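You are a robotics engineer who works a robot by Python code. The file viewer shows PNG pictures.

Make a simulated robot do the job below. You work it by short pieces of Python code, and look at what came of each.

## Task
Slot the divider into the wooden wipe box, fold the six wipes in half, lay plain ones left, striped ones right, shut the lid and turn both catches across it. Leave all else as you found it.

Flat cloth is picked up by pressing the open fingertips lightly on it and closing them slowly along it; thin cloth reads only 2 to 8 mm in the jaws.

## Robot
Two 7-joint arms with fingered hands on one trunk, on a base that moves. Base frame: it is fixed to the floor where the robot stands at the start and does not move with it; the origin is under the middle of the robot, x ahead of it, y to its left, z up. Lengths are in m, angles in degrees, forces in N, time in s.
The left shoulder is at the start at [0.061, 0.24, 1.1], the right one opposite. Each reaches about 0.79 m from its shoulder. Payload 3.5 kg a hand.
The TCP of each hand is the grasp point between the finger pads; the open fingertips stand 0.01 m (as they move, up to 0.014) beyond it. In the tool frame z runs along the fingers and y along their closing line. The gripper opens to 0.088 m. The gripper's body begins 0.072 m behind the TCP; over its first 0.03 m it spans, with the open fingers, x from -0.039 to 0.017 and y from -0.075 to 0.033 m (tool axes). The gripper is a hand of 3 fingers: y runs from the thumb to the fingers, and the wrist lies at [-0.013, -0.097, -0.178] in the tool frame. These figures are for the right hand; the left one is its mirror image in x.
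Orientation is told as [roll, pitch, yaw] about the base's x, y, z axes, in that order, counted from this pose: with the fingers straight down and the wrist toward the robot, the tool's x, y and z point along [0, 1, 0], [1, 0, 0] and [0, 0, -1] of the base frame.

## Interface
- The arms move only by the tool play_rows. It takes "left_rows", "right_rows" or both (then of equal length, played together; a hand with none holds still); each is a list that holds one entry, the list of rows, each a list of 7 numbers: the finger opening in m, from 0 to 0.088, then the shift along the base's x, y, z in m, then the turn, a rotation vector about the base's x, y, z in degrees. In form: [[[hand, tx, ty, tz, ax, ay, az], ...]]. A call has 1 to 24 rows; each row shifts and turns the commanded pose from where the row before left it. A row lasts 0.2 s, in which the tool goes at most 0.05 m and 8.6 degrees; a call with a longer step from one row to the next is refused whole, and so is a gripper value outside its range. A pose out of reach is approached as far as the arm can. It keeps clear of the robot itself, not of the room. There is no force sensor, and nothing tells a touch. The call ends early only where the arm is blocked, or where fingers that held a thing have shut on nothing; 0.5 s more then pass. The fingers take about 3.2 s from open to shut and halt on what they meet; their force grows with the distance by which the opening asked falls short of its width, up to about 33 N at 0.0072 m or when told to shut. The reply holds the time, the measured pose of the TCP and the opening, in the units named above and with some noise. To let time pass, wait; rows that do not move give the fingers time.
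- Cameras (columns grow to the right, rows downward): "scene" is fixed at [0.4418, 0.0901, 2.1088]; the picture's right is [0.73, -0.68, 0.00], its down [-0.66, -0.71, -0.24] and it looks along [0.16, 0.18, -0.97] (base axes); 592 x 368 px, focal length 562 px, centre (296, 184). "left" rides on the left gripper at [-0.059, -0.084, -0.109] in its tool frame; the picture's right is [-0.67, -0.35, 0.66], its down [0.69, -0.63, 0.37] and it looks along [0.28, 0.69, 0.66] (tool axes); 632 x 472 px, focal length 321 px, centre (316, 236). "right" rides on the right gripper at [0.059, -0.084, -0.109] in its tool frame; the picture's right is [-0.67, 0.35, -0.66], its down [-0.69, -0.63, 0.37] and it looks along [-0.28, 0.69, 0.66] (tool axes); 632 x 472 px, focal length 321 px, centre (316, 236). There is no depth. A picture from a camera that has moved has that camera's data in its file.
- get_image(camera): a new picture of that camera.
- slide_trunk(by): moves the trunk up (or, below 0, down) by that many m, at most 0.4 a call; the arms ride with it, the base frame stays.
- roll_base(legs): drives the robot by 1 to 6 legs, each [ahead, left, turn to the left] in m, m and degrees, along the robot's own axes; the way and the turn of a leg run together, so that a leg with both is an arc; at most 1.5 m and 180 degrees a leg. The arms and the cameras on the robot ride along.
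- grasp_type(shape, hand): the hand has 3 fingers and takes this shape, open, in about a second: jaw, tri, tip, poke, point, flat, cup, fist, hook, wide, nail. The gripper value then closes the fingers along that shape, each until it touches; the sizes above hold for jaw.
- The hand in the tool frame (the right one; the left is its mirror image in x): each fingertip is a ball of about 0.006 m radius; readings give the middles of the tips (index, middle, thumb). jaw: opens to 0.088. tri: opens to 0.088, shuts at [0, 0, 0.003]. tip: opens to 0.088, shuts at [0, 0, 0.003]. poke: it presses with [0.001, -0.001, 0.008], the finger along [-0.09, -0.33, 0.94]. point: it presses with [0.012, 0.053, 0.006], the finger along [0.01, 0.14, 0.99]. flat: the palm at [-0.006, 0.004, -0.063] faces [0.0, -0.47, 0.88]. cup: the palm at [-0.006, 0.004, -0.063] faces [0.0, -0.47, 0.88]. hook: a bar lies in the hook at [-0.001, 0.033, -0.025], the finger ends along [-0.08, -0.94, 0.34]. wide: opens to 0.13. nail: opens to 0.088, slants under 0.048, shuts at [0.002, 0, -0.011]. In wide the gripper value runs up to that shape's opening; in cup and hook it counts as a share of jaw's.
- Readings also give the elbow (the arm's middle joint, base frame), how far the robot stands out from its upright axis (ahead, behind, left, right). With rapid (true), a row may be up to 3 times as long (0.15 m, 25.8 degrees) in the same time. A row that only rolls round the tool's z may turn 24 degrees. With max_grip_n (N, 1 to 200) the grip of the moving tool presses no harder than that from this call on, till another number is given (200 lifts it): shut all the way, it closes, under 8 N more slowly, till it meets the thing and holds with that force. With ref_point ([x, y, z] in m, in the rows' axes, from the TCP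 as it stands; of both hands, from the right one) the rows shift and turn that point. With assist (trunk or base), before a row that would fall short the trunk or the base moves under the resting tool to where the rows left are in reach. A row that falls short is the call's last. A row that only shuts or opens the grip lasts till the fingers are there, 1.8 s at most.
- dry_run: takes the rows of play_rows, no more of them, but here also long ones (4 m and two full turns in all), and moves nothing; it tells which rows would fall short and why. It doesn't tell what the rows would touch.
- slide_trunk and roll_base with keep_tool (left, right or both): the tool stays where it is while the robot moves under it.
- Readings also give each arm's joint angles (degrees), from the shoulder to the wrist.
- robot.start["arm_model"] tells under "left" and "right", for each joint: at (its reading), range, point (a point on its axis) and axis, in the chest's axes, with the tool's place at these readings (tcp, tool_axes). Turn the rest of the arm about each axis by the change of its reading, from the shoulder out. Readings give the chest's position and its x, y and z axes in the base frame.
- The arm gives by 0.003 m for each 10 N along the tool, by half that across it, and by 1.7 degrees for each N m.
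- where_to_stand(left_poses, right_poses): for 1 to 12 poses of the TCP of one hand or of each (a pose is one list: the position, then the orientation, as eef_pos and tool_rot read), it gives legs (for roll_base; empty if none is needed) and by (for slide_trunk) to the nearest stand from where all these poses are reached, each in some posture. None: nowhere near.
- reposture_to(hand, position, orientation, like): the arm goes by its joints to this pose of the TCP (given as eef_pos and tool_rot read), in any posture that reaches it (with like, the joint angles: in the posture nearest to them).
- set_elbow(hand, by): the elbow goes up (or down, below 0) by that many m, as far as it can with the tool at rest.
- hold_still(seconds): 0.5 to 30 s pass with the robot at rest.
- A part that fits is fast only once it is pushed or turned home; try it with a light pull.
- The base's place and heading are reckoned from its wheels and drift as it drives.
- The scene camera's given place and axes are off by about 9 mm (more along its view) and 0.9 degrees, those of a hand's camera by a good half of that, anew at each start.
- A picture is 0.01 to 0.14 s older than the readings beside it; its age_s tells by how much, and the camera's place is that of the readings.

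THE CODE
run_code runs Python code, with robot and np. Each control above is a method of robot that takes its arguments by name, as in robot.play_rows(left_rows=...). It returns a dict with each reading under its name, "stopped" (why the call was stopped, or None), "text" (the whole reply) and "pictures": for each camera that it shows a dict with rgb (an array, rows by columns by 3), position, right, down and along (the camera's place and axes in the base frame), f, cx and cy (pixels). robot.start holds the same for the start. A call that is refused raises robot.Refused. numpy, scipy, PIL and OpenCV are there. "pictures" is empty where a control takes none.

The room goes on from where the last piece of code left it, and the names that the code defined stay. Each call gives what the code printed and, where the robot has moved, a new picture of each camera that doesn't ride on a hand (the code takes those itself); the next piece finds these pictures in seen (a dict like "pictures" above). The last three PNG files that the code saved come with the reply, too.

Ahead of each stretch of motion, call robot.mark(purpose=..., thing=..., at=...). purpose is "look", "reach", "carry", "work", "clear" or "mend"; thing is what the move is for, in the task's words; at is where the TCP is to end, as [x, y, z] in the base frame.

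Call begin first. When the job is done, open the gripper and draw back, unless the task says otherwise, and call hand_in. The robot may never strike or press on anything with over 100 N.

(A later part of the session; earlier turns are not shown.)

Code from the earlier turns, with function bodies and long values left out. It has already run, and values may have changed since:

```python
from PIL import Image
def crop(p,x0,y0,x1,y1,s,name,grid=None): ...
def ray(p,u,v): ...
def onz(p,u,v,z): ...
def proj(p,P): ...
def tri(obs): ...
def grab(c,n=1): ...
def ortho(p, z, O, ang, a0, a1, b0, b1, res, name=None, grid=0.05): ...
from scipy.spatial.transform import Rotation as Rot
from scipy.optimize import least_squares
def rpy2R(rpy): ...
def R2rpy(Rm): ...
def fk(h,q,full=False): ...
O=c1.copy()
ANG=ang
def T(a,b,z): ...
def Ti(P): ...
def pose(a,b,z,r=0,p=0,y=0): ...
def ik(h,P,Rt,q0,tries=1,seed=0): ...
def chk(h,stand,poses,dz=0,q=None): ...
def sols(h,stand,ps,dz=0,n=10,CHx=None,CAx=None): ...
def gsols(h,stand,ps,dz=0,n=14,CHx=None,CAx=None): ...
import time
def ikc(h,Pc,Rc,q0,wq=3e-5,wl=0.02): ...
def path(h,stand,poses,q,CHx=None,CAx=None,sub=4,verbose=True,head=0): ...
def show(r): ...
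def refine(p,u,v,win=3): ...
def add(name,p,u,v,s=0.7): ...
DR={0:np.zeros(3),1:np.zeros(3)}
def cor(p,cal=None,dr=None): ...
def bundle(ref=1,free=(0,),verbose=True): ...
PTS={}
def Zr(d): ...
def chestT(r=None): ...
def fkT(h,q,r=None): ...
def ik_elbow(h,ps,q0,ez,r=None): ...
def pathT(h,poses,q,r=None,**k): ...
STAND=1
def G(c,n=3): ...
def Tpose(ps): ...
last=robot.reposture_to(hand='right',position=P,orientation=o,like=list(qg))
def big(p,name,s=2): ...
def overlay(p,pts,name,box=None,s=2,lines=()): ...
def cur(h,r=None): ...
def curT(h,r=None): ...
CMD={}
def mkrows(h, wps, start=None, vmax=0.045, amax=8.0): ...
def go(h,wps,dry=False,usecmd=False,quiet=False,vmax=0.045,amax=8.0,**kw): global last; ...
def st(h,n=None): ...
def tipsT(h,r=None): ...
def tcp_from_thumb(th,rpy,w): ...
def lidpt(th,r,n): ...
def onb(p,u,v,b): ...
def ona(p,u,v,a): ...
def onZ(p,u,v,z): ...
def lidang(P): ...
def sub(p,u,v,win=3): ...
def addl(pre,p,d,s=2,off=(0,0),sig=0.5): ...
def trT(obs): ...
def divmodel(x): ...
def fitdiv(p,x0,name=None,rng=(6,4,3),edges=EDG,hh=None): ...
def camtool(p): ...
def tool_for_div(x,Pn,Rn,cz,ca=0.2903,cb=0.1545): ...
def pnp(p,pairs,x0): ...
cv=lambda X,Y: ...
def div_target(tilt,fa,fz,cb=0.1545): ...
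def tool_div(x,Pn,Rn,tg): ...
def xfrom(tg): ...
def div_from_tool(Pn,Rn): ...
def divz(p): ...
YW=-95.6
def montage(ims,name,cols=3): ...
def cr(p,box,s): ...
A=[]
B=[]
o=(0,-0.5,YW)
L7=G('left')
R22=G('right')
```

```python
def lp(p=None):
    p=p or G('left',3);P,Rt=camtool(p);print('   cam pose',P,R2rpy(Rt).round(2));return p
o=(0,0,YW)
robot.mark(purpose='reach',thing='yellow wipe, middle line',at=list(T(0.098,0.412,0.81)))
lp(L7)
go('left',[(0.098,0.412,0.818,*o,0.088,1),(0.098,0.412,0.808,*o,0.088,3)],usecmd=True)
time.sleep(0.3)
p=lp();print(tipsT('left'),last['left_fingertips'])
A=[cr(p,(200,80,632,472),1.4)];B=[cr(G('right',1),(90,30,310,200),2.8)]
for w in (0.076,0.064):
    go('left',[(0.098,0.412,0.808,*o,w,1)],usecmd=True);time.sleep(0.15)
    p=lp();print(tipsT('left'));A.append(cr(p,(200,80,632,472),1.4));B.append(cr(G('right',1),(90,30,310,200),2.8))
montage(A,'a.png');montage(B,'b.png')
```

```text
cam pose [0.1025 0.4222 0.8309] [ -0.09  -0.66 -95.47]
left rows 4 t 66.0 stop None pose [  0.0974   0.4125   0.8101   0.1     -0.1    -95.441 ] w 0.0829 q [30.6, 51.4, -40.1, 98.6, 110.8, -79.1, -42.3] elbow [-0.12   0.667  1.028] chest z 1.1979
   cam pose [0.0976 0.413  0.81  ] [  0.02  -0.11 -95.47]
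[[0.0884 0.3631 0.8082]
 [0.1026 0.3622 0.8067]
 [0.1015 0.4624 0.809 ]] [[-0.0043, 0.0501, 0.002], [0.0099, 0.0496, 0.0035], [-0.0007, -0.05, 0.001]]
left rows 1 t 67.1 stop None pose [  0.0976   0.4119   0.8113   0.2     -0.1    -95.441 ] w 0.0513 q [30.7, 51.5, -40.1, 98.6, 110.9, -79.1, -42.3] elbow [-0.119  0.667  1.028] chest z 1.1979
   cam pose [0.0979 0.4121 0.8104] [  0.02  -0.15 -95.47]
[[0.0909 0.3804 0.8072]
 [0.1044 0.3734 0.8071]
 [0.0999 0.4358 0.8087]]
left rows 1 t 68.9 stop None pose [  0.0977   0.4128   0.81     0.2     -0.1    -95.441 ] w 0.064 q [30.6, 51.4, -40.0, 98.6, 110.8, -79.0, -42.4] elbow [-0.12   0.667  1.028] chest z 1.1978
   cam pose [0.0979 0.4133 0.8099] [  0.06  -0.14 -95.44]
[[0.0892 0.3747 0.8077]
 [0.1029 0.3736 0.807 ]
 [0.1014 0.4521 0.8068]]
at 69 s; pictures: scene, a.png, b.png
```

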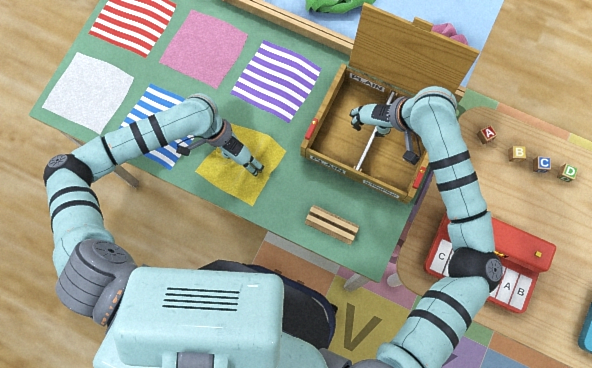

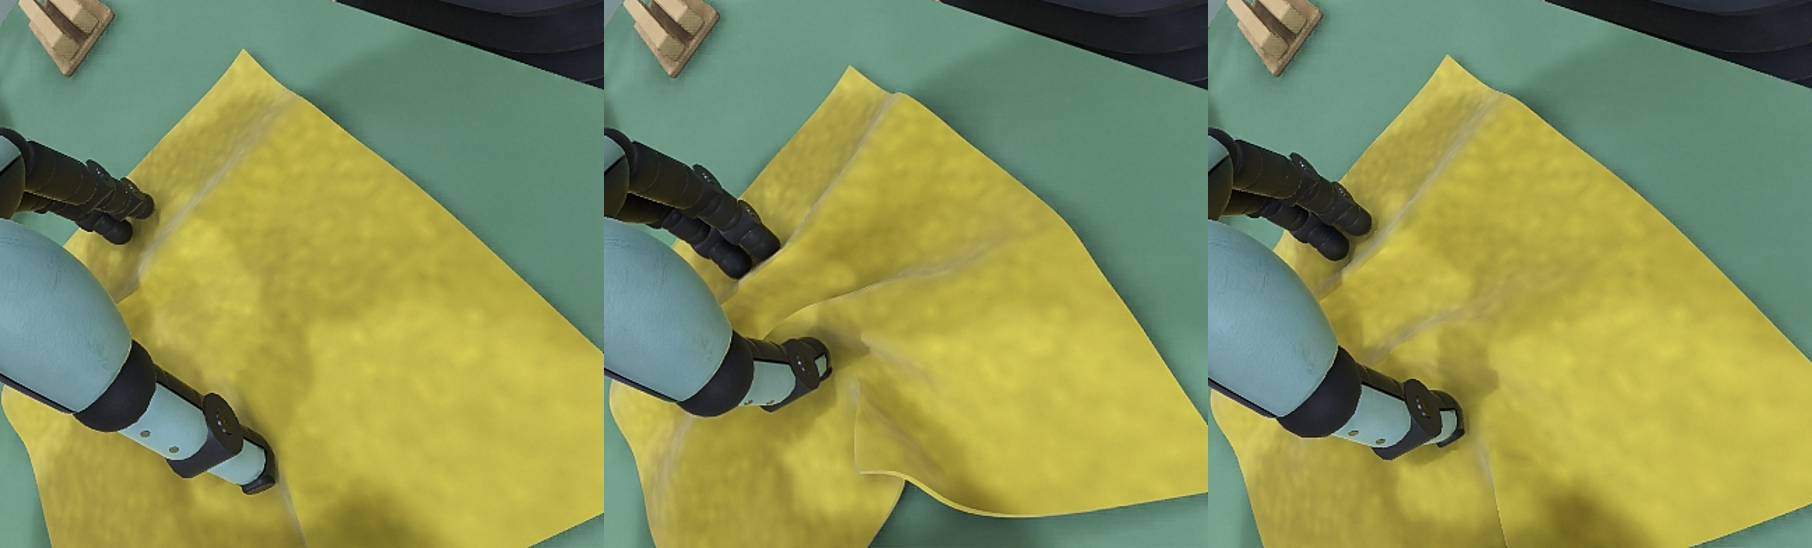

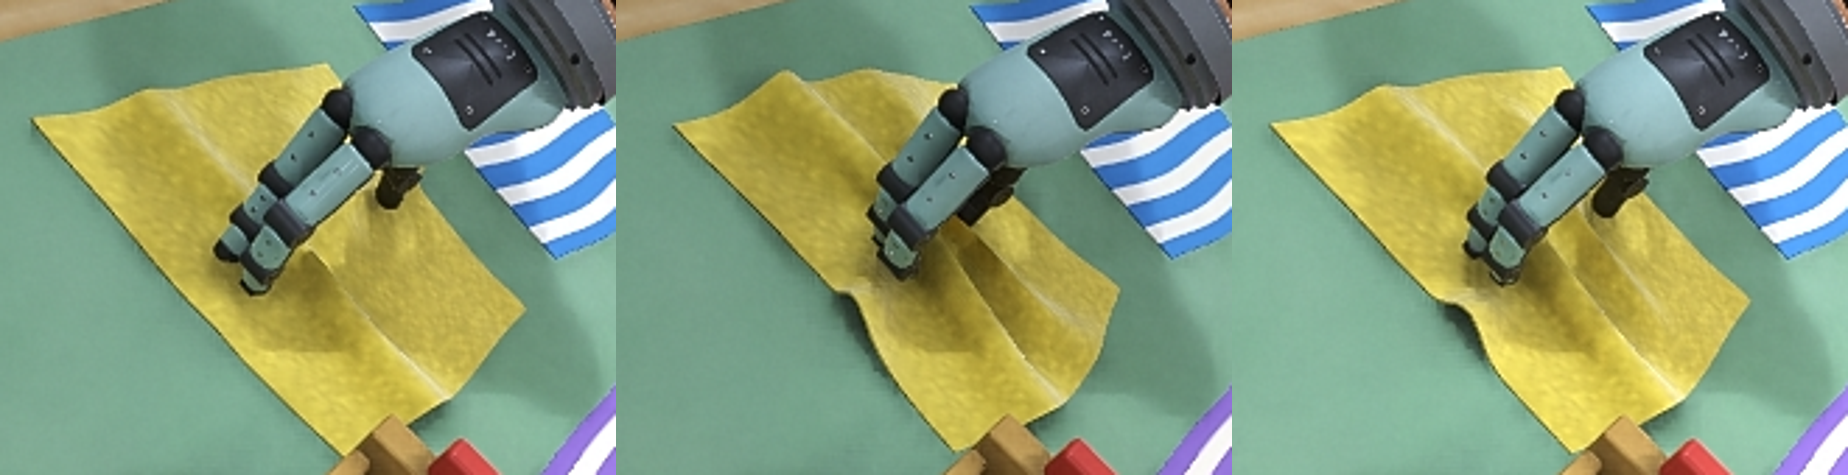

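```python
robot.mark(purpose='mend',thing='smooth the yellow wipe',at=list(T(0.06,0.42,0.85)))
go('left',[(0.098,0.412,0.8088,*o,0.088,1),(0.098,0.413,0.83,*o,0.088,1),(0.05,0.425,0.86,*o,0.062,3)],usecmd=True)
time.sleep(0.5)
L8=G('left');big(L8,'l.png');R23=G('right');crop(R23,90,10,330,230,4,'b.png')
ortho(cor(R23),0.8018,O,ANG,-0.02,0.22,0.28,0.56,0.0003,'a.png',0.02);print(last['left_fingertips'])
```

```text
left rows 5 t 70.8 stop None pose [  0.0489   0.4253   0.8616   0.2      0.1    -95.441 ] w 0.0559 q [26.2, 62.4, -36.7, 115.3, 113.3, -77.4, -35.1] elbow [-0.15   0.706  1.064] chest z 1.1978
[[-0.0045, 0.0342, 0.0037], [0.0095, 0.0348, 0.0033], [0.0006, -0.0319, 0.0035]]
at 71 s; pictures: scene, l.png, b.png, a.png
```

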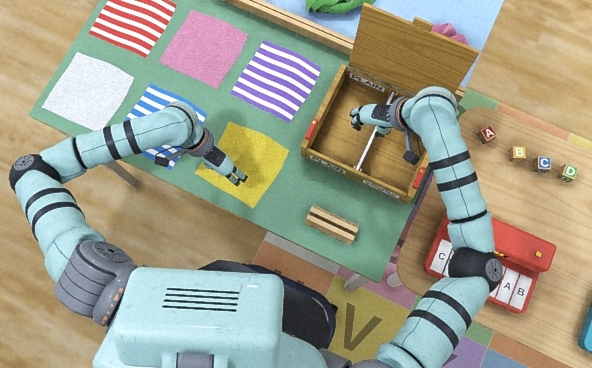

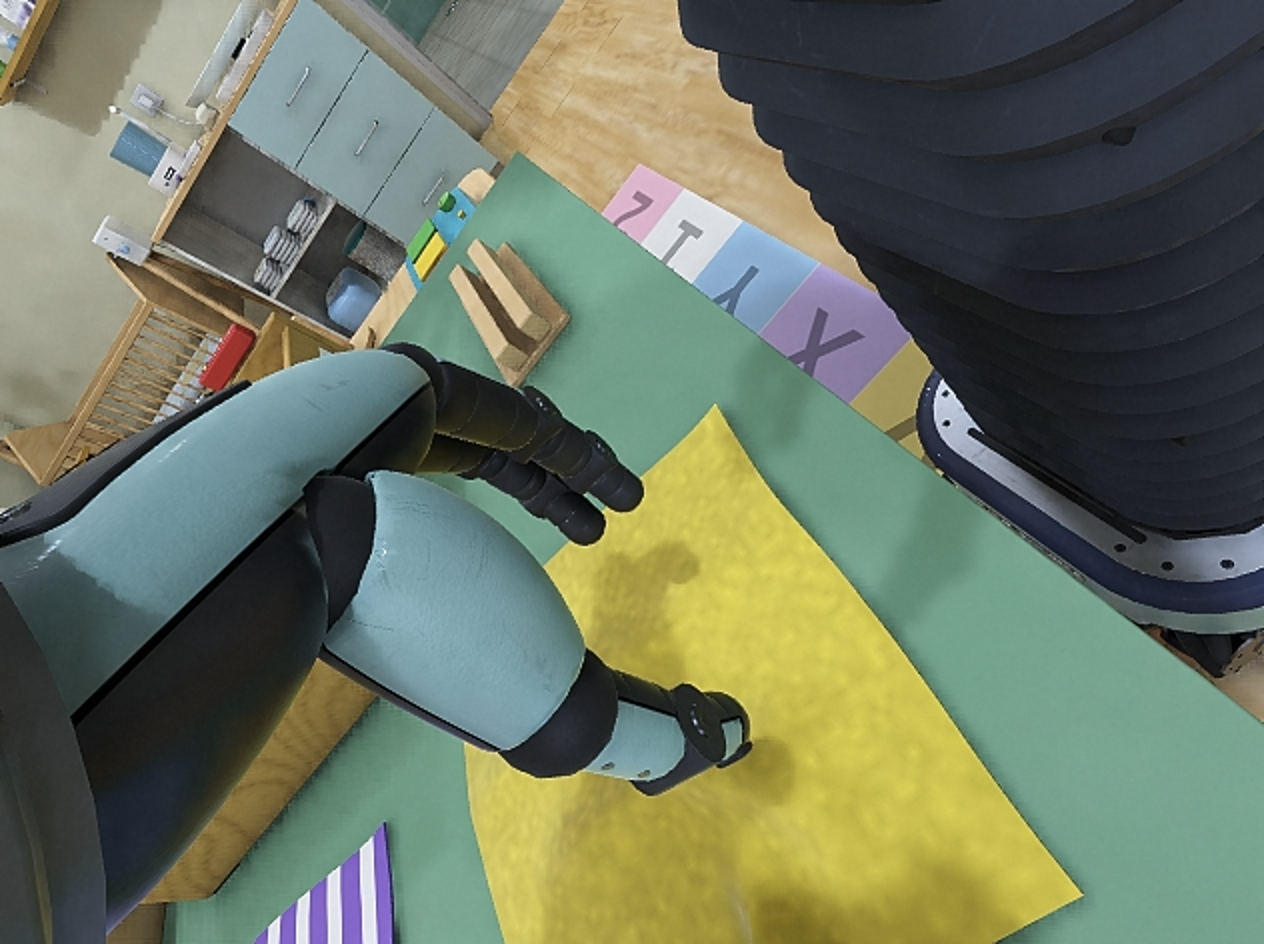

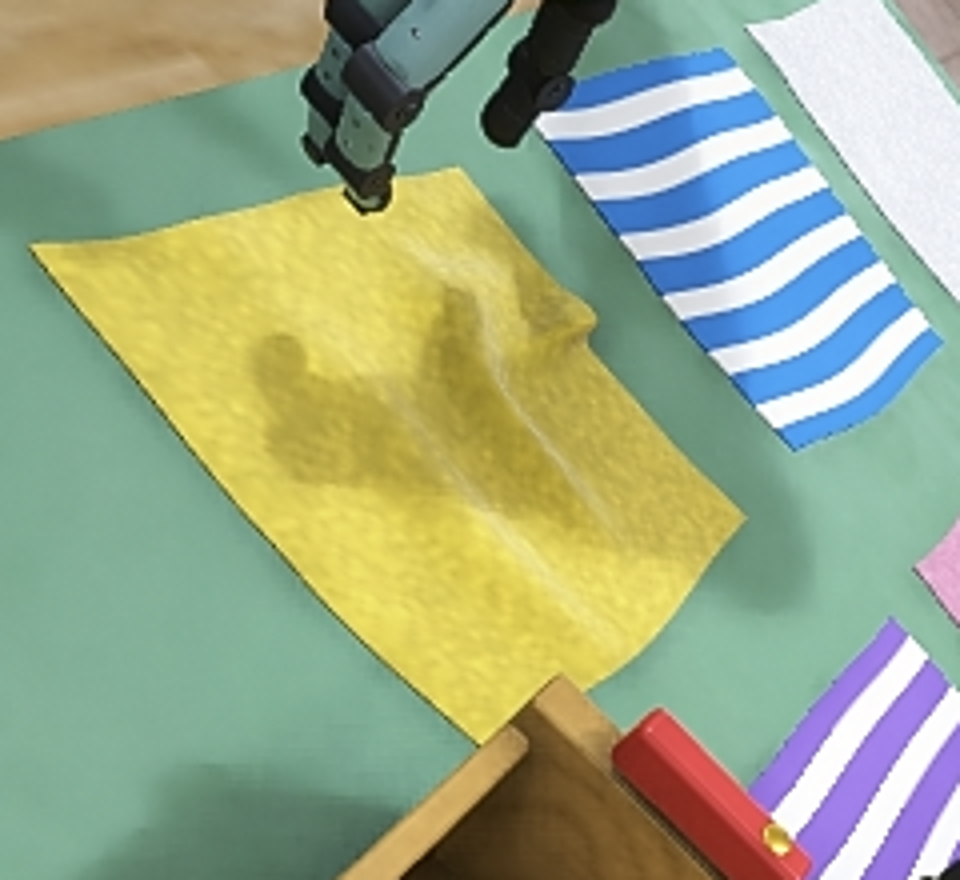

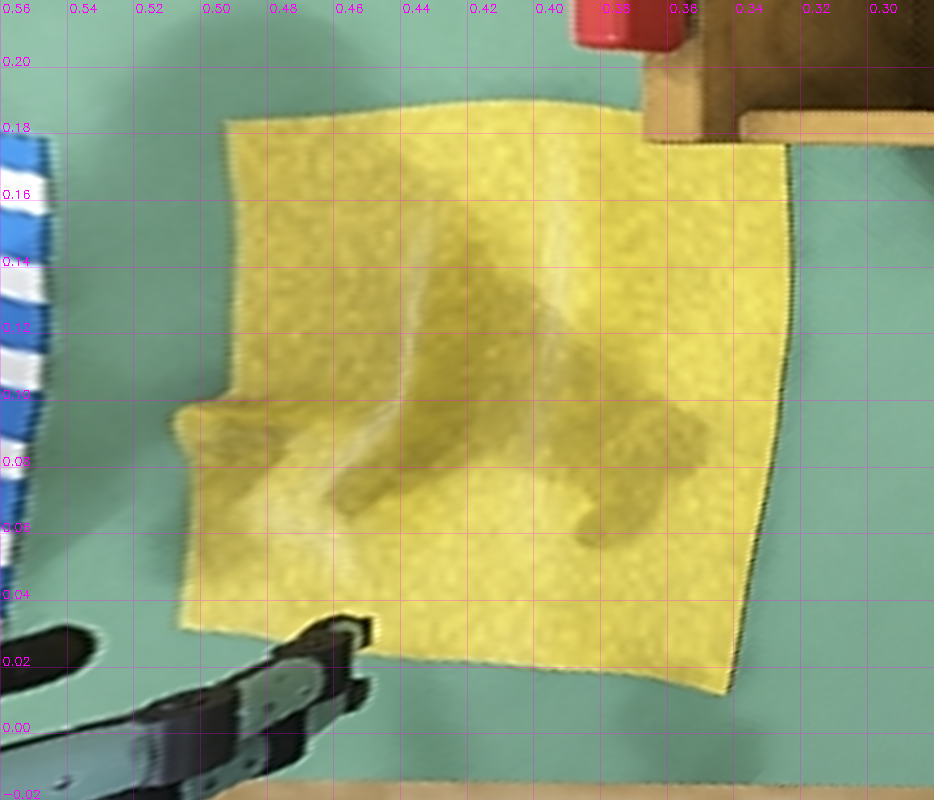

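```python
for uv in ((682,30),(722,80),(757,130),(786,175),(830,230),(880,290),(930,360)):
    print(uv,[np.round(onb(L8,uv[0]/2,uv[1]/2,b),3) for b in (0.217,0.15,0.10)])
def trunk_model(dz,ar,br):
    s=dz/0.09
    x=0.031+(-0.032)*s; z=1.1038+0.094*s; tilt=11.28-6.14*s
    return np.array([ar+x,br,z]),Rot.from_euler('y',tilt,degrees=True).as_matrix()
def wristpos(h,ps):
    return np.array(ps[:3])+rpy2R(ps[3:6])@np.array([0.0127 if h=='left' else -0.0127,-0.0968,-0.1779])
QS={'left':np.array([45,40,-40,80,110,-85,-35.]),'right':np.array([50,35,-40,80,110,-85,-30.])}
def evalp(h,ps,dz,ar,br):
    ch,ca=trunk_model(dz,ar,br)
    e,q=ikc(h,ca.T@(np.array(ps[:3])-ch),ca.T@rpy2R(ps[3:6]),QS[h])
    el=ca@fk(h,q,True)[2][3]+ch
    return e,q,el
def pair(a_near,a_far,b,z,far,yo=0,roll=0):
    return {h:((a_far if h==far else a_near),b,z,0,0,(-90+yo if h=='left' else 90-yo)) for h in('left','right')}
def table(stand,cases,far):
    for n,c in cases.items():
        P=pair(*c,far);s=f'  {n:8s}'
        for h in('left','right'):
            e,q,el=evalp(h,P[h],*stand);s+=f' | {h[0]} err {e:.3f} q {np.round(q).astype(int)} el {np.round(el,2)}'
        print(s)
C={'yel':(0.042,0.168,0.416,0.81),'pur':(0.265,0.39,0.432,0.81),'L0':(0.222,0.347,0.252,0.93),'L1':(0.222,0.347,0.198,0.83),'R0':(0.222,0.347,0.057,0.93),'R1':(0.222,0.347,0.111,0.83)}
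for st_ in [(0,-0.21,0.34),(-0.05,-0.23,0.34)]:
    print(st_);table(st_,C,'right')
```

```text
(682, 30) [array([-0.097,  0.217,  0.845]), array([-0.118,  0.15 ,  0.817]), array([-0.134,  0.1  ,  0.795])]
(722, 80) [array([-0.098,  0.217,  0.816]), array([-0.119,  0.15 ,  0.781]), array([-0.135,  0.1  ,  0.755])]
(757, 130) [array([-0.097,  0.217,  0.785]), array([-0.119,  0.15 ,  0.742]), array([-0.135,  0.1  ,  0.711])]
(786, 175) [array([-0.096,  0.217,  0.753]), array([-0.117,  0.15 ,  0.704]), array([-0.132,  0.1  ,  0.668])]
(830, 230) [array([-0.097,  0.217,  0.705]), array([-0.119,  0.15 ,  0.644]), array([-0.134,  0.1  ,  0.599])]
(880, 290) [array([-0.1  ,  0.217,  0.638]), array([-0.122,  0.15 ,  0.563]), array([-0.139,  0.1  ,  0.507])]
(930, 360) [array([-0.1  ,  0.217,  0.545]), array([-0.122,  0.15 ,  0.449]), array([-0.138,  0.1  ,  0.378])]
(0, -0.21, 0.34)
  yel      | l err 0.007 q [   7    6  -18  143  108 -153   22] el [-0.13  0.6   0.8 ] | r err 0.000 q [ 54  20 -50 108  84 -90  14] el [0.1  0.06 0.9 ]
  pur      | l err 0.000 q [ 52  44 -40 100 108 -85 -15] el [0.08 0.73 0.95] | r err 0.000 q [ 85   3 -42  27 106 -79 -40] el [0.16 0.19 1.02]
  L0       | l err 0.000 q [ 77  25 -49 100 104 -90  17] el [0.16 0.61 1.01] | r err 0.000 q [  72   40  -36   81  123 -101  -12] el [ 0.14 -0.01  1.02]
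  L1       | l err 0.000 q [ 66  11 -50  87  87 -85   7] el [0.13 0.55 0.94] | r err 0.000 q [ 60  42 -37  78 118 -93 -28] el [ 0.11 -0.04  0.98]
  R0       | l err 0.000 q [104  -3 -68  55 110 -66   3] el [0.15 0.43 1.1 ] | r err 0.000 q [  64   60  -30   74  141 -111  -29] el [ 0.09 -0.11  1.04]
  R1       | l err 0.000 q [ 82   2 -62  68  91 -69   4] el [0.15 0.48 1.  ] | r err 0.000 q [ 57  50 -32  75 126 -98 -36] el [ 0.09 -0.08  0.98]
(-0.05, -0.23, 0.34)
  yel      | l err 0.023 q [  26   14  -17  143  129 -157   46] el [-0.05  0.63  0.76] | r err 0.000 q [ 66  24 -49 111  92 -93  21] el [0.12 0.06 0.88]
  pur      | l err 0.000 q [ 60  47 -36 103 114 -91  -8] el [0.09 0.74 0.92] | r err 0.000 q [ 90   8 -42  36 107 -85 -31] el [0.16 0.18 0.98]
  L0       | l err 0.000 q [ 88  29 -48  99 111 -91  20] el [0.17 0.61 1.  ] | r err 0.000 q [  82   43  -37   80  129 -104   -8] el [ 0.15 -0.01  1.  ]
  L1       | l err 0.000 q [ 76  14 -49  90  94 -89  13] el [0.15 0.55 0.92] | r err 0.000 q [ 69  46 -36  80 124 -97 -22] el [ 0.12 -0.05  0.95]
  R0       | l err 0.000 q [110  -2 -60  54 111 -75   7] el [0.14 0.42 1.06] | r err 0.000 q [  70   56  -18   73  145 -128  -15] el [ 0.1  -0.09  0.99]
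  R1       | l err 0.000 q [ 86   2 -53  71  91 -81   9] el [0.15 0.48 0.95] | r err 0.000 q [  64   54  -32   78  131 -103  -30] el [ 0.09 -0.09  0.96]
at 71 s; pictures: none, as the robot has not moved
```

```python
def okp(h,ps,dz,ar,br):
    e,q,el=evalp(h,ps,dz,ar,br)
    return e<0.001 and 28<q[3]<136 and abs(q[5])<150 and q[1]>-15
C={'yel':[(0.042,0.165,0.416,0.81),(0.042,0.165,0.416,0.95)],'blu':[(0.04,0.163,0.64,0.81),(0.04,0.163,0.64,0.92)],'whi':[(0.04,0.165,0.844,0.81),(0.04,0.165,0.844,0.92)],
'pur':[(0.268,0.39,0.432,0.81),(0.268,0.39,0.432,0.88)],'pin':[(0.269,0.392,0.637,0.81)],'red':[(0.266,0.39,0.842,0.81)],
'boxL':[(0.222,0.345,0.252,0.96),(0.222,0.345,0.198,0.83)],'boxR':[(0.222,0.345,0.057,0.93),(0.222,0.345,0.111,0.83)]}
brs=np.arange(0.08,0.95,0.04)
t0=time.time()
for dz in (0.02,-0.04):
  print('dz',dz)
  for n,cs in C.items():
    s=f'  {n:5s}'
    for far in('left','right'):
        bc=cs[0][2]
        good=[round(float(b),2) for b in brs if abs(b-bc)<0.42 and all(okp(h,pair(*c,far,yo=8)[h],dz,-0.235,b) for c in cs for h in('left','right'))]
        s+=f' | far {far}: {good}'
    print(s)
print(time.time()-t0)
```

```text
dz 0.02
  yel   | far left: [0.12, 0.16, 0.2, 0.24, 0.28, 0.32, 0.36] | far right: [0.48, 0.52, 0.56, 0.6, 0.64, 0.68, 0.72]
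  blu   | far left: [0.32, 0.36, 0.4, 0.44, 0.48, 0.52, 0.56] | far right: [0.72, 0.76, 0.8, 0.84, 0.88, 0.92]
  whi   | far left: [0.56, 0.6, 0.64, 0.68, 0.72, 0.76] | far right: [0.92]
  pur   | far left: [0.2, 0.24, 0.28, 0.32, 0.36, 0.4, 0.44] | far right: [0.44, 0.48, 0.52, 0.56, 0.6, 0.64]
  pin   | far left: [0.4, 0.44, 0.48, 0.52, 0.56, 0.6, 0.64] | far right: [0.64, 0.68, 0.72, 0.76, 0.8, 0.84, 0.88]
  red   | far left: [0.6, 0.64, 0.68, 0.72, 0.76, 0.8, 0.84] | far right: [0.84, 0.88, 0.92]
  boxL  | far left: [0.08, 0.12, 0.16, 0.2, 0.24, 0.28, 0.32] | far right: [0.12, 0.16, 0.2, 0.24, 0.28, 0.32, 0.36, 0.4, 0.44, 0.48]
  boxR  | far left: [0.08, 0.12, 0.16, 0.2] | far right: [0.08, 0.12, 0.16, 0.2, 0.24, 0.28, 0.32, 0.36]
dz -0.04
  yel   | far left: [0.08, 0.12, 0.16, 0.2, 0.24, 0.28, 0.32] | far right: [0.08, 0.52, 0.56, 0.6, 0.64, 0.68, 0.72, 0.76]
  blu   | far left: [0.32, 0.36, 0.4, 0.44, 0.48, 0.52, 0.56] | far right: [0.72, 0.76, 0.8, 0.84, 0.88, 0.92]
  whi   | far left: [0.52, 0.56, 0.6, 0.64, 0.68, 0.72, 0.76] | far right: [0.52]
  pur   | far left: [0.16, 0.2, 0.24, 0.28, 0.32, 0.36, 0.4, 0.44, 0.48, 0.52] | far right: [0.32, 0.36, 0.4, 0.44, 0.48, 0.52, 0.56, 0.6, 0.64, 0.68]
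  pin   | far left: [0.36, 0.4, 0.44, 0.48, 0.52, 0.56, 0.6, 0.64, 0.68, 0.72] | far right: [0.56, 0.6, 0.64, 0.68, 0.72, 0.76, 0.8, 0.84, 0.88, 0.92]
  red   | far left: [0.56, 0.6, 0.64, 0.68, 0.72, 0.76, 0.8, 0.84, 0.88, 0.92] | far right: [0.76, 0.8, 0.84, 0.88, 0.92]
  boxL  | far left: [0.08, 0.12, 0.16, 0.2, 0.24, 0.28, 0.32, 0.36] | far right: [0.08, 0.12, 0.16, 0.2, 0.24, 0.28, 0.32, 0.36, 0.4, 0.44, 0.48, 0.52]
  boxR  | far left: [0.08, 0.12, 0.16, 0.2, 0.24] | far right: [0.08, 0.12, 0.16, 0.2, 0.24, 0.28, 0.32, 0.36]
57.794947385787964
at 71 s; pictures: none, as the robot has not moved
```

```python
def baseT(r=None):
    r=last if r is None else r
    x,y,hd=r['robot x, y, heading'];p=Ti([x,y,0]);return np.array([p[0],p[1],hd-ANG])
def rollto(a,b,hd=None,**kw):
    global last,STAND
    c=baseT();d=Zr(-c[2])[:2,:2]@(np.array([a,b])-c[:2])
    turn=0 if hd is None else hd-c[2]
    last=robot.roll_base(legs=[[float(d[0]),float(d[1]),float(turn)]],**kw)
    STAND+=1;DR[STAND]=DR[STAND-1].copy();CMD.clear()
    print('base',baseT(),last['stopped'],last['time_s'])
robot.mark(purpose='reach',thing='yellow wipe, ends of its middle line',at=list(T(0.165,0.41,0.81)))
print(baseT())
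rollto(-0.236,0.207)
last=robot.slide_trunk(by=-0.085,keep_tool='both');st('left');st('right');print(chestT(),last['trunk travel left (down, up)'])
time.sleep(0.3)
L9=G('left');R24=G('right');big(L9,'l.png');big(R24,'r.png')
```

```text
[-0.2975  0.2165  0.759 ]
base [-0.2454  0.2111  0.659 ] stopped in leg 1: the robot was blocked (the scanner: something stands in the base's way); the commanded pose is now the measured one 74.5
left rows None t 76.4 stop None pose [  0.1001   0.4179   0.8626   0.2      0.1    -95.441 ] w 0.0637 q [32.8, 75.5, -27.5, 129.3, 123.9, -78.1, -24.9] elbow [-0.074  0.726  1.034] chest z 1.1092
right rows None t 76.4 stop None pose [ 0.2899  0.1575  0.9911 -0.2     0.     89.959 ] w 0.0278 q [78.7, 42.3, -39.8, 87.2, 126.4, -99.2, -2.3] elbow [ 0.121 -0.139  1.064] chest z 1.1092
(array([-0.2162,  0.2085,  1.1092]), array([[ 0.9817, -0.0144,  0.1898],
       [ 0.0139,  0.9999,  0.0035],
       [-0.1898, -0.0007,  0.9818]])) [-0.189, 0.266]
at 76 s; pictures: scene, l.png, r.png
```

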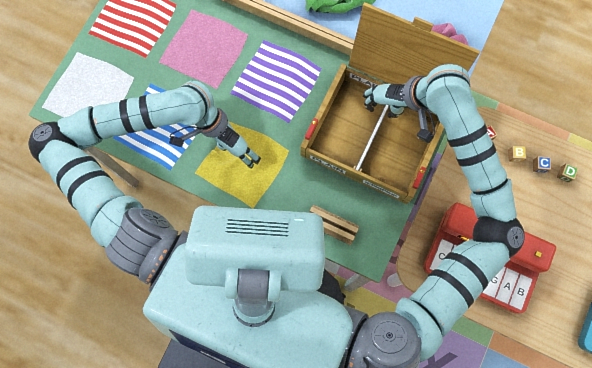

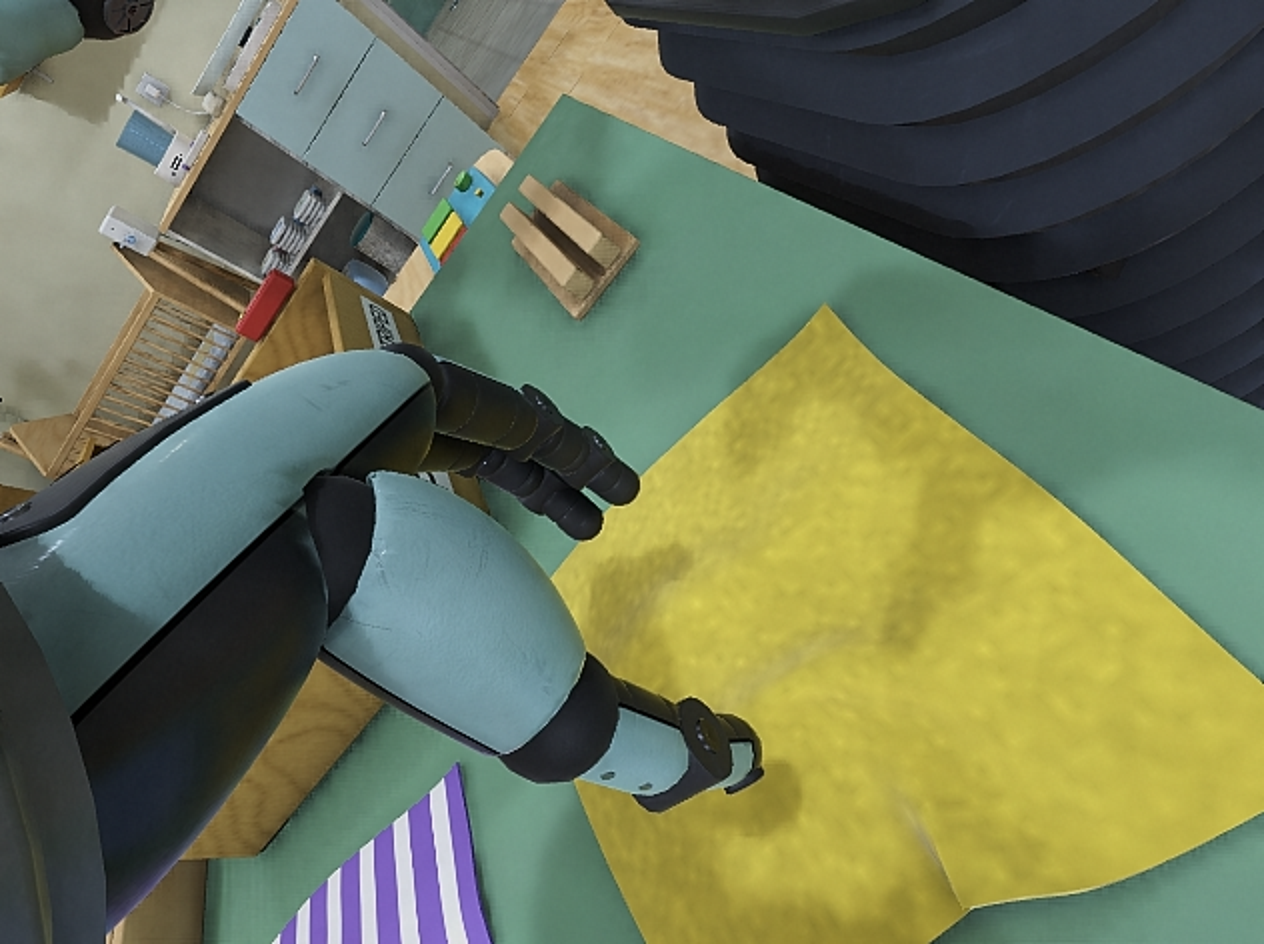

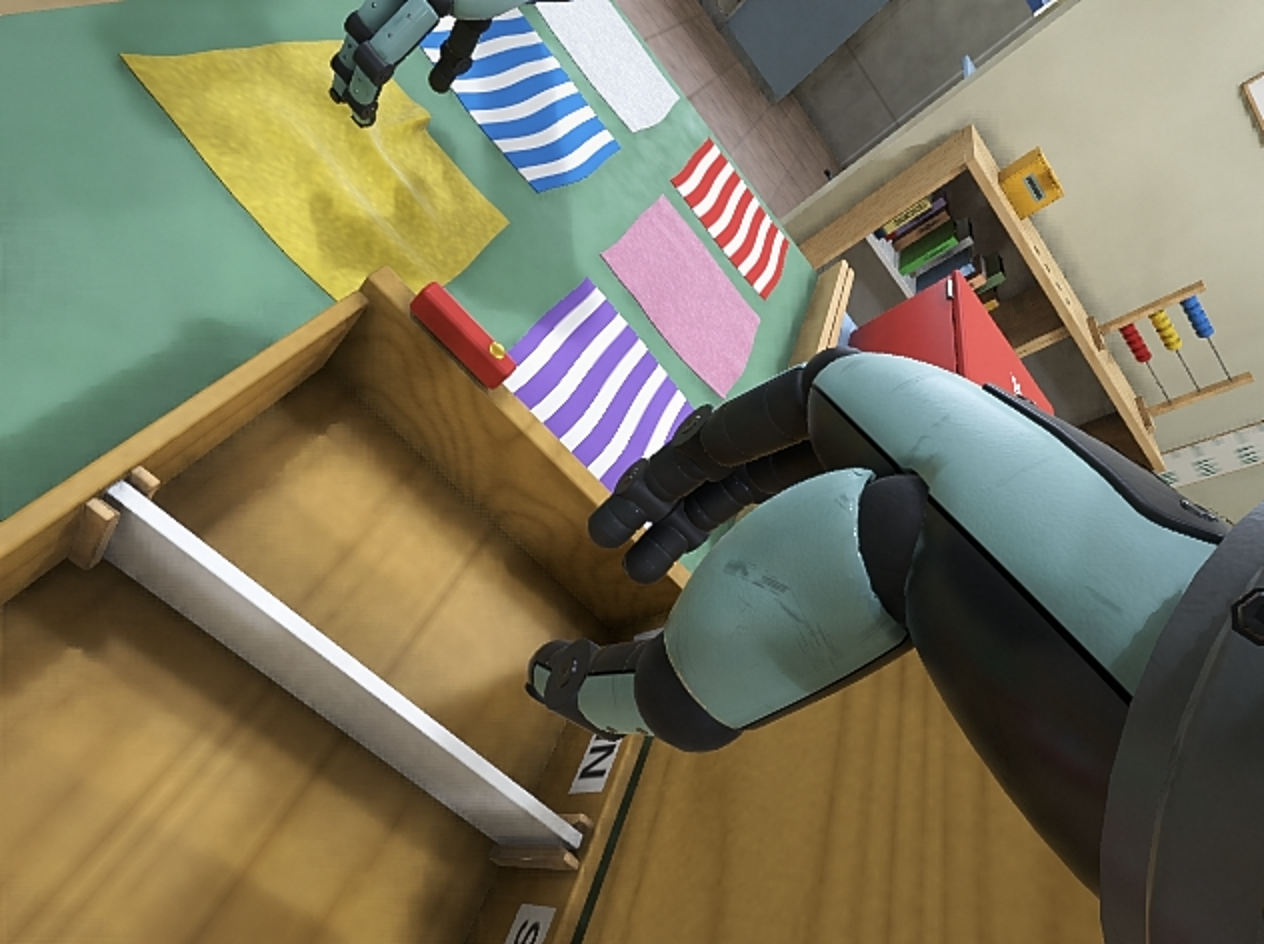

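```python
O1,ANG1=O.copy(),ANG
PT={k:Ti(v) for k,v in PTS.items()}
PT.update(ribFL=np.array([0.1909,0.1637,0.8672]),ribFR=np.array([0.1913,0.1476,0.8668]),ribBL=np.array([0.3912,0.1621,0.8668]),ribBR=np.array([0.3897,0.1464,0.8674]))
FR_={0:(O1,ANG1),1:(O1,ANG1),2:(O1.copy(),ANG1)}
cor_old=cor
def cor(p,cal=None,dr=None):
    stn=p['stand'] if p['cam']!='scene' else 1
    q=cor_old(dict(p,stand=min(stn,1)))
    Of,Af=FR_[stn];Z=Zr(ANG-Af)
    q['position']=Z@(q['position']-[Of[0],Of[1],0])+[O[0],O[1],0]
    for k in('right','down','along'): q[k]=Z@q[k]
    return q
def register(obs,apply=True,prior=(0.006,0.006,0.5)):
    # obs: (picture,name or point,u,v) taken at the present stand
    global O,ANG
    Ob,Ab=O.copy(),ANG;bp=np.array(list(last['robot x, y, heading'][:2])+[0])+Zr(ANG)@[0.45,0,0]
    cams={id(o[0]):cor_old(dict(o[0],stand=1)) for o in obs}
    def fr(x):
        Z=Zr(x[2]);On=Z@(np.array([Ob[0],Ob[1],0])-bp)+bp+Zr(Ab)@[x[0],x[1],0];return np.array([On[0],On[1],Ob[2]]),Ab+x[2]
    def f(x):
        On,An=fr(x);r=[]
        for p,n,u,v in obs:
            P=PT[n] if isinstance(n,str) else np.array(n)
            r.append(proj(cams[id(p)],Zr(An)@P+[On[0],On[1],0])-[u,v])
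        return np.r_[np.concatenate(r),x/np.array(prior)]
    s=least_squares(f,np.zeros(3),loss='soft_l1',x_scale=[.001,.001,.1])
    print('reg da,db (mm), deg',np.round(s.x*[1000,1000,1],2),'res',np.round(np.linalg.norm(s.fun[:-3].reshape(-1,2),axis=1),1))
    if apply: O,ANG=fr(s.x);FR_[STAND]=(O.copy(),ANG)
def rollto(a,b,hd=None,**kw):
    global last,STAND
    c=baseT();d=Zr(-c[2])[:2,:2]@(np.array([a,b])-c[:2])
    turn=0 if hd is None else hd-c[2]
    last=robot.roll_base(legs=[[float(d[0]),float(d[1]),float(turn)]],**kw)
    STAND+=1;FR_[STAND]=(O.copy(),ANG);CMD.clear()
    print('base',baseT(),last['stopped'],last['time_s'])
ob=[(R24,'pinL',498/2,350/2),(R24,'wpurFL',589/2,279/2),(R24,'wpinFR',601/2,257/2),(R24,'wpinFL',664/2,195/2),(R24,'wpinBR',724/2,397/2),(R24,'wbluBR',538/2,193/2),(R24,'wbluBL',620/2,147/2),(R24,'bPBR',569/2,794/2),(R24,'bPTR',604/2,790/2),(R24,'bSTL',555/2,908/2),(R24,'bSBL',523/2,904/2),(R24,'ribFR',114/2,517/2),(R24,'ribFL',154/2,485/2),(L9,'wpurFR',459/2,762/2),(L9,'standFL',640/2,240/2),(L9,'standFR',560/2,180/2)]
register(ob)
for uv in ((608,5),(662,60),(697,105),(728,145),(757,175)):
    print(uv,[np.round(onb(L9,uv[0]/2,uv[1]/2,b),3) for b in (0.21,0.15,0.10)])
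ortho(cor(L9),0.8018,O,ANG,-0.02,0.22,0.28,0.56,0.0003,'a.png',0.02)
ortho(cor(R24),0.8018,O,ANG,-0.02,0.22,0.28,0.56,0.0003,'b.png',0.02)
```

```text
reg da,db (mm), deg [0.61 0.02 0.  ] res [0.7 1.4 1.5 1.1 1.9 0.7 0.4 1.2 2.  0.1 1.4 0.5 2.1 2.3 2.2 1.7]
(608, 5) [array([-0.029,  0.21 ,  0.877]), array([-0.045,  0.15 ,  0.858]), array([-0.058,  0.1  ,  0.842])]
(662, 60) [array([-0.032,  0.21 ,  0.845]), array([-0.049,  0.15 ,  0.82 ]), array([-0.062,  0.1  ,  0.798])]
(697, 105) [array([-0.032,  0.21 ,  0.819]), array([-0.048,  0.15 ,  0.788]), array([-0.062,  0.1  ,  0.762])]
(728, 145) [array([-0.032,  0.21 ,  0.793]), array([-0.048,  0.15 ,  0.757]), array([-0.062,  0.1  ,  0.727])]
(757, 175) [array([-0.034,  0.21 ,  0.769]), array([-0.051,  0.15 ,  0.728]), array([-0.064,  0.1  ,  0.693])]
at 76 s; pictures: a.png, b.png
```

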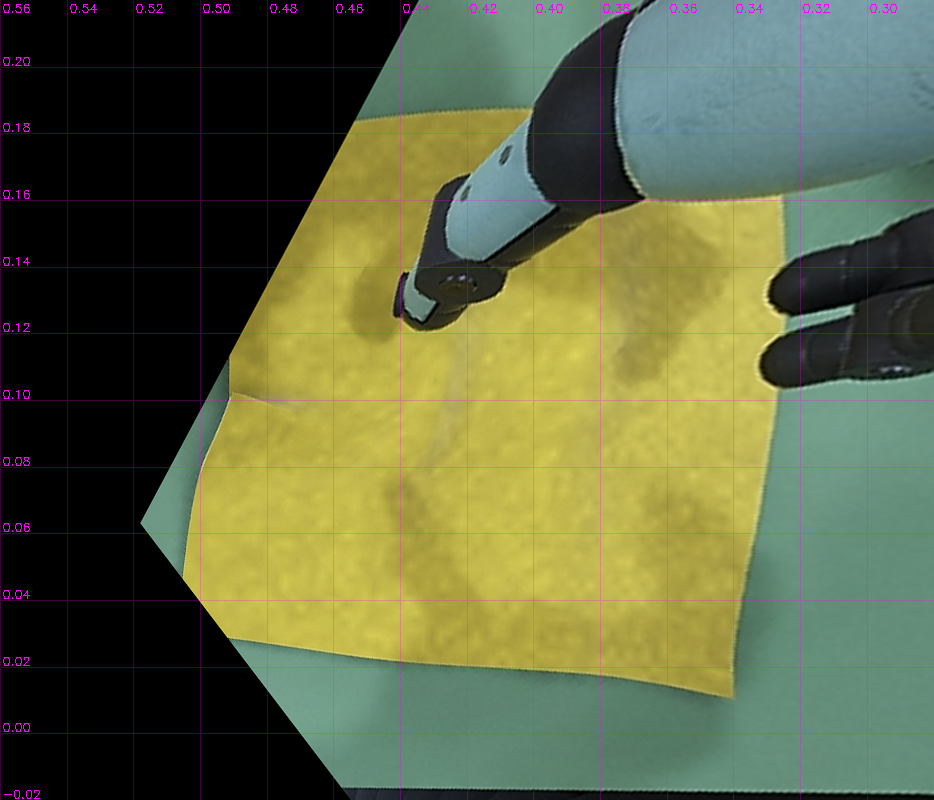

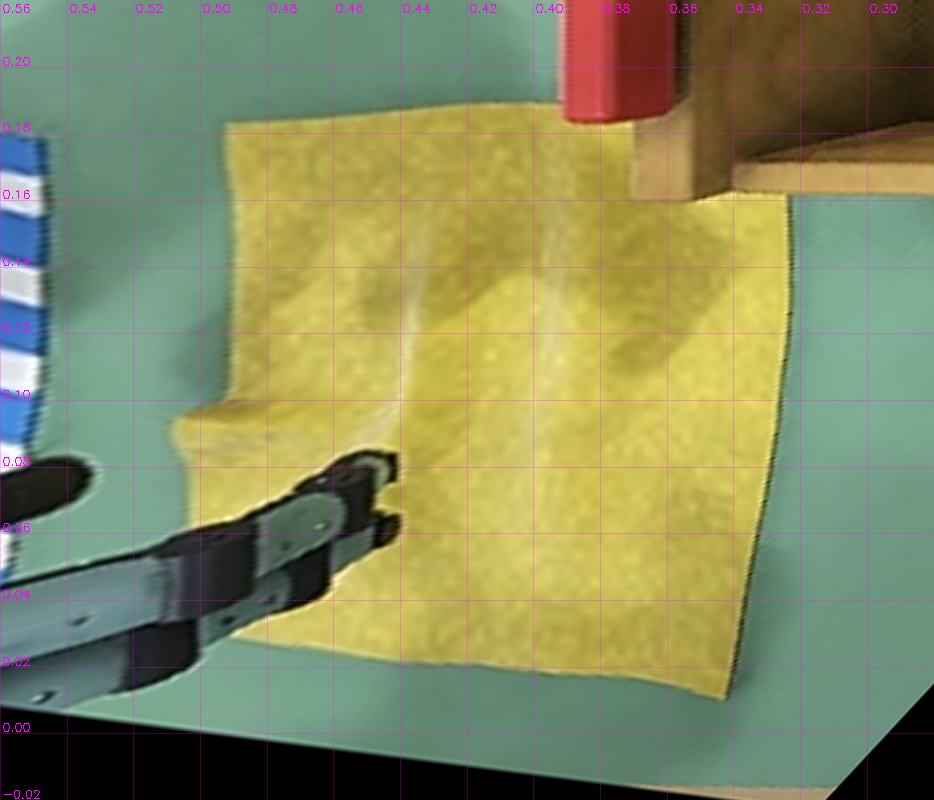

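```python
def mkrows2(wl,wr,usecmd=False,vmax=0.045,amax=8.0):
    S_={h:(CMD[h] if usecmd and h in CMD else cur(h)) for h in('left','right')};out={'left':[],'right':[]}
    for a,b in zip(wl,wr):
        n=max(len(mkrows(h,[w],S_[h],vmax,amax)[0]) for h,w in(('left',a),('right',b)))
        for h,w in(('left',a),('right',b)):
            rows,S_[h]=mkrows(h,[tuple(w[:7])+(n,)],S_[h],vmax,amax);out[h]+=rows
    return out,S_
def go2(wl,wr,dry=False,usecmd=False,vmax=0.045,amax=8.0,**kw):
    global last
    out,end=mkrows2(wl,wr,usecmd,vmax,amax);n=len(out['left'])
    if dry:
        if n>24: out,_=mkrows2([w[:7] for w in wl],[w[:7] for w in wr],usecmd,0.2,30)
        d=robot.dry_run(left_rows=[out['left']],right_rows=[out['right']]);print(n,[l for l in d['text'].split('\n') if 'fingertips' not in l]);return 'every row' in d['text'] and 'short' not in d['text']
    for i in range(0,n,24):
        last=robot.play_rows(left_rows=[out['left'][i:i+24]],right_rows=[out['right'][i:i+24]],**kw)
        if last['stopped']: break
    CMD.update(end)
    if last['stopped']: CMD.clear()
    st('left',n);st('right',n);return last
PL=(0.167,0.4095);PR=(0.043,0.422);yl,yr=-95,86;PI=0.5;W0=0.062
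wl=[(0.12,0.425,0.87,0,0,yl,W0),(0.16,0.42,0.87,0,PI,yl,W0),(0.167,0.412,0.85,0,PI,yl,W0),(*PL,0.83,0,PI,yl,W0)]
wr=[(0.17,0.23,0.97,0,0,90,W0),(0.075,0.33,0.92,0,PI,88,W0),(0.045,0.41,0.86,0,PI,yr,W0),(*PR,0.83,0,PI,yr,W0)]
ok=go2(wl+[(*PL,0.808,0,PI,yl,W0)],wr+[(*PR,0.808,0,PI,yr,W0)],dry=True)
```

```text
13 ['every row is in reach']
at 76 s; pictures: scene
```

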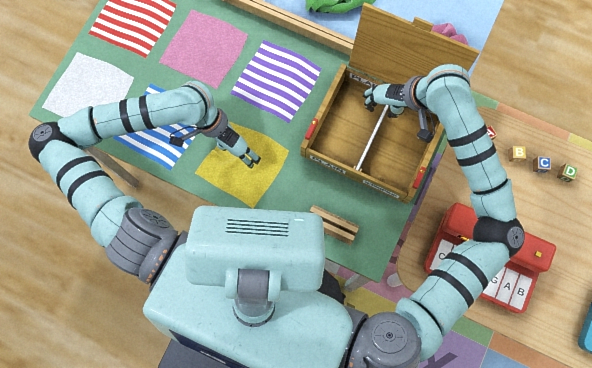

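```python
go2(wl,wr)
time.sleep(0.4)
L10=G('left');R25=G('right');big(L10,'l.png',1.5);big(R25,'r.png',1.5)
print(last['left_fingertips'],last['right_fingertips'])
```

```text
left rows 12 t 79.3 stop None pose [  0.1666   0.4088   0.8283  -0.2      0.4    -95.1415] w 0.0637 q [41.7, 64.2, -35.4, 113.0, 121.6, -83.3, -28.0] elbow [-0.029  0.692  0.999] chest z 1.1098
right rows 12 t 79.3 stop None pose [ 0.0429  0.4219  0.8291  0.      0.8    86.2585] w 0.0616 q [72.4, 3.5, -69.7, 100.5, 71.4, -80.9, 42.6] elbow [0.094 0.046 0.961] chest z 1.1098
[[-0.0055, 0.0371, 0.004], [0.0102, 0.0372, 0.0033], [-0.0002, -0.0371, 0.0031]] [[0.0049, 0.0372, 0.0044], [-0.0088, 0.0373, 0.0026], [-0.0003, -0.0387, 0.0012]]
at 79 s; pictures: scene, l.png, r.png
```

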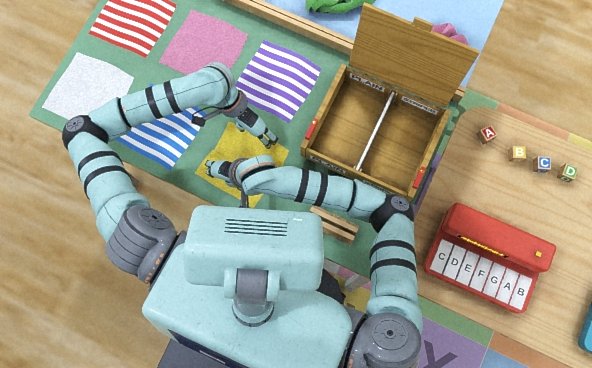

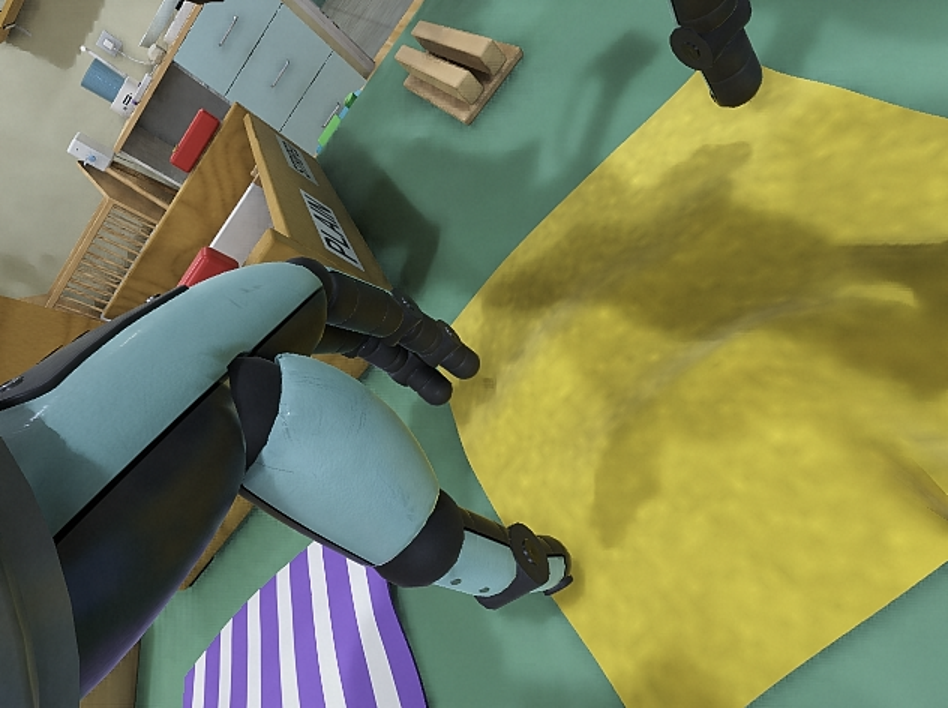

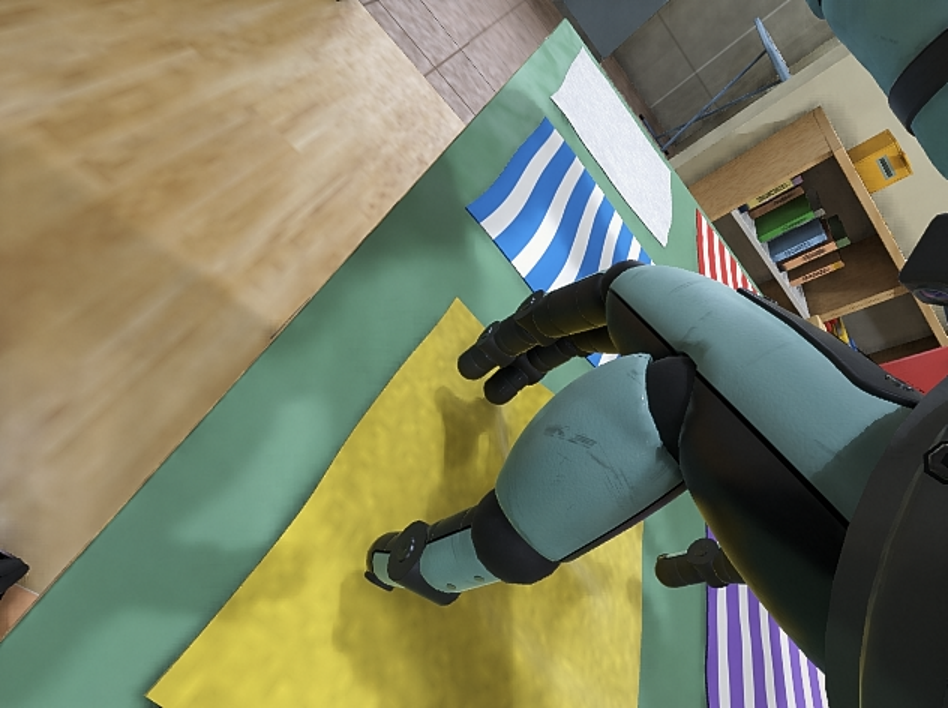

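```python
pl,pr=0.3,-0.3
def pics2(name,s=1.45):
    l=G('left',2);r=G('right',2);montage([cr(l,(0,0,632,472),s),cr(r,(0,0,632,472),s)],name,2);return l,r
def tt():
    for h in('left','right'): print('  tips',h,np.round(tipsT(h),4).tolist())
go2([(*PL,0.815,0,pl,yl,W0),(*PL,0.8082,0,pl,yl,W0,2)],[(*PR,0.815,0,pr,yr,W0),(*PR,0.8082,0,pr,yr,W0,2)]);tt()
go2([(*PL,0.8082,0,pl,yl,0.03)],[(*PR,0.8082,0,pr,yr,0.03)],usecmd=True);tt()
time.sleep(0.2);l,r=pics2('a.png')
```

```text
left rows 3 t 80.4 stop None pose [  0.1675   0.4094   0.8102   0.1      0.2    -95.0415] w 0.0632 q [39.9, 62.6, -35.8, 111.2, 119.5, -82.2, -30.5] elbow [-0.032  0.689  0.988] chest z 1.11
right rows 3 t 80.4 stop None pose [ 0.0436  0.4227  0.8098  0.1    -0.5    85.6585] w 0.0613 q [69.4, 3.7, -71.0, 99.4, 67.4, -77.5, 40.5] elbow [0.087 0.041 0.948] chest z 1.11
  tips left [[0.1587, 0.3729, 0.8061], [0.1743, 0.3714, 0.8068], [0.1706, 0.4468, 0.8066]]
  tips right [[0.0412, 0.4584, 0.8059], [0.0556, 0.4582, 0.8074], [0.041, 0.3841, 0.8083]]
left rows 1 t 82.2 stop stopped in row 1 (left hand): the held thing left the tool; the commanded pose is now the measured one pose [  0.168    0.411    0.8112   0.       0.3    -95.1415] w 0.0316 q [40.2, 62.8, -35.8, 111.1, 119.7, -82.5, -30.4] elbow [-0.032  0.689  0.989] chest z 1.1099
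right rows 1 t 82.2 stop stopped in row 1 (left hand): the held thing left the tool; the commanded pose is now the measured one pose [ 0.0437  0.4231  0.8104  0.1    -0.4    85.7585] w 0.0105 q [69.5, 3.7, -71.0, 99.4, 67.5, -77.5, 40.5] elbow [0.087 0.041 0.948] chest z 1.1099
  tips left [[0.1593, 0.3865, 0.8074], [0.1738, 0.3886, 0.8066], [0.1701, 0.4311, 0.8091]]
  tips right [[0.0392, 0.4295, 0.8093], [0.0533, 0.43, 0.809], [0.0444, 0.418, 0.8113]]
at 82 s; pictures: scene, a.png
```

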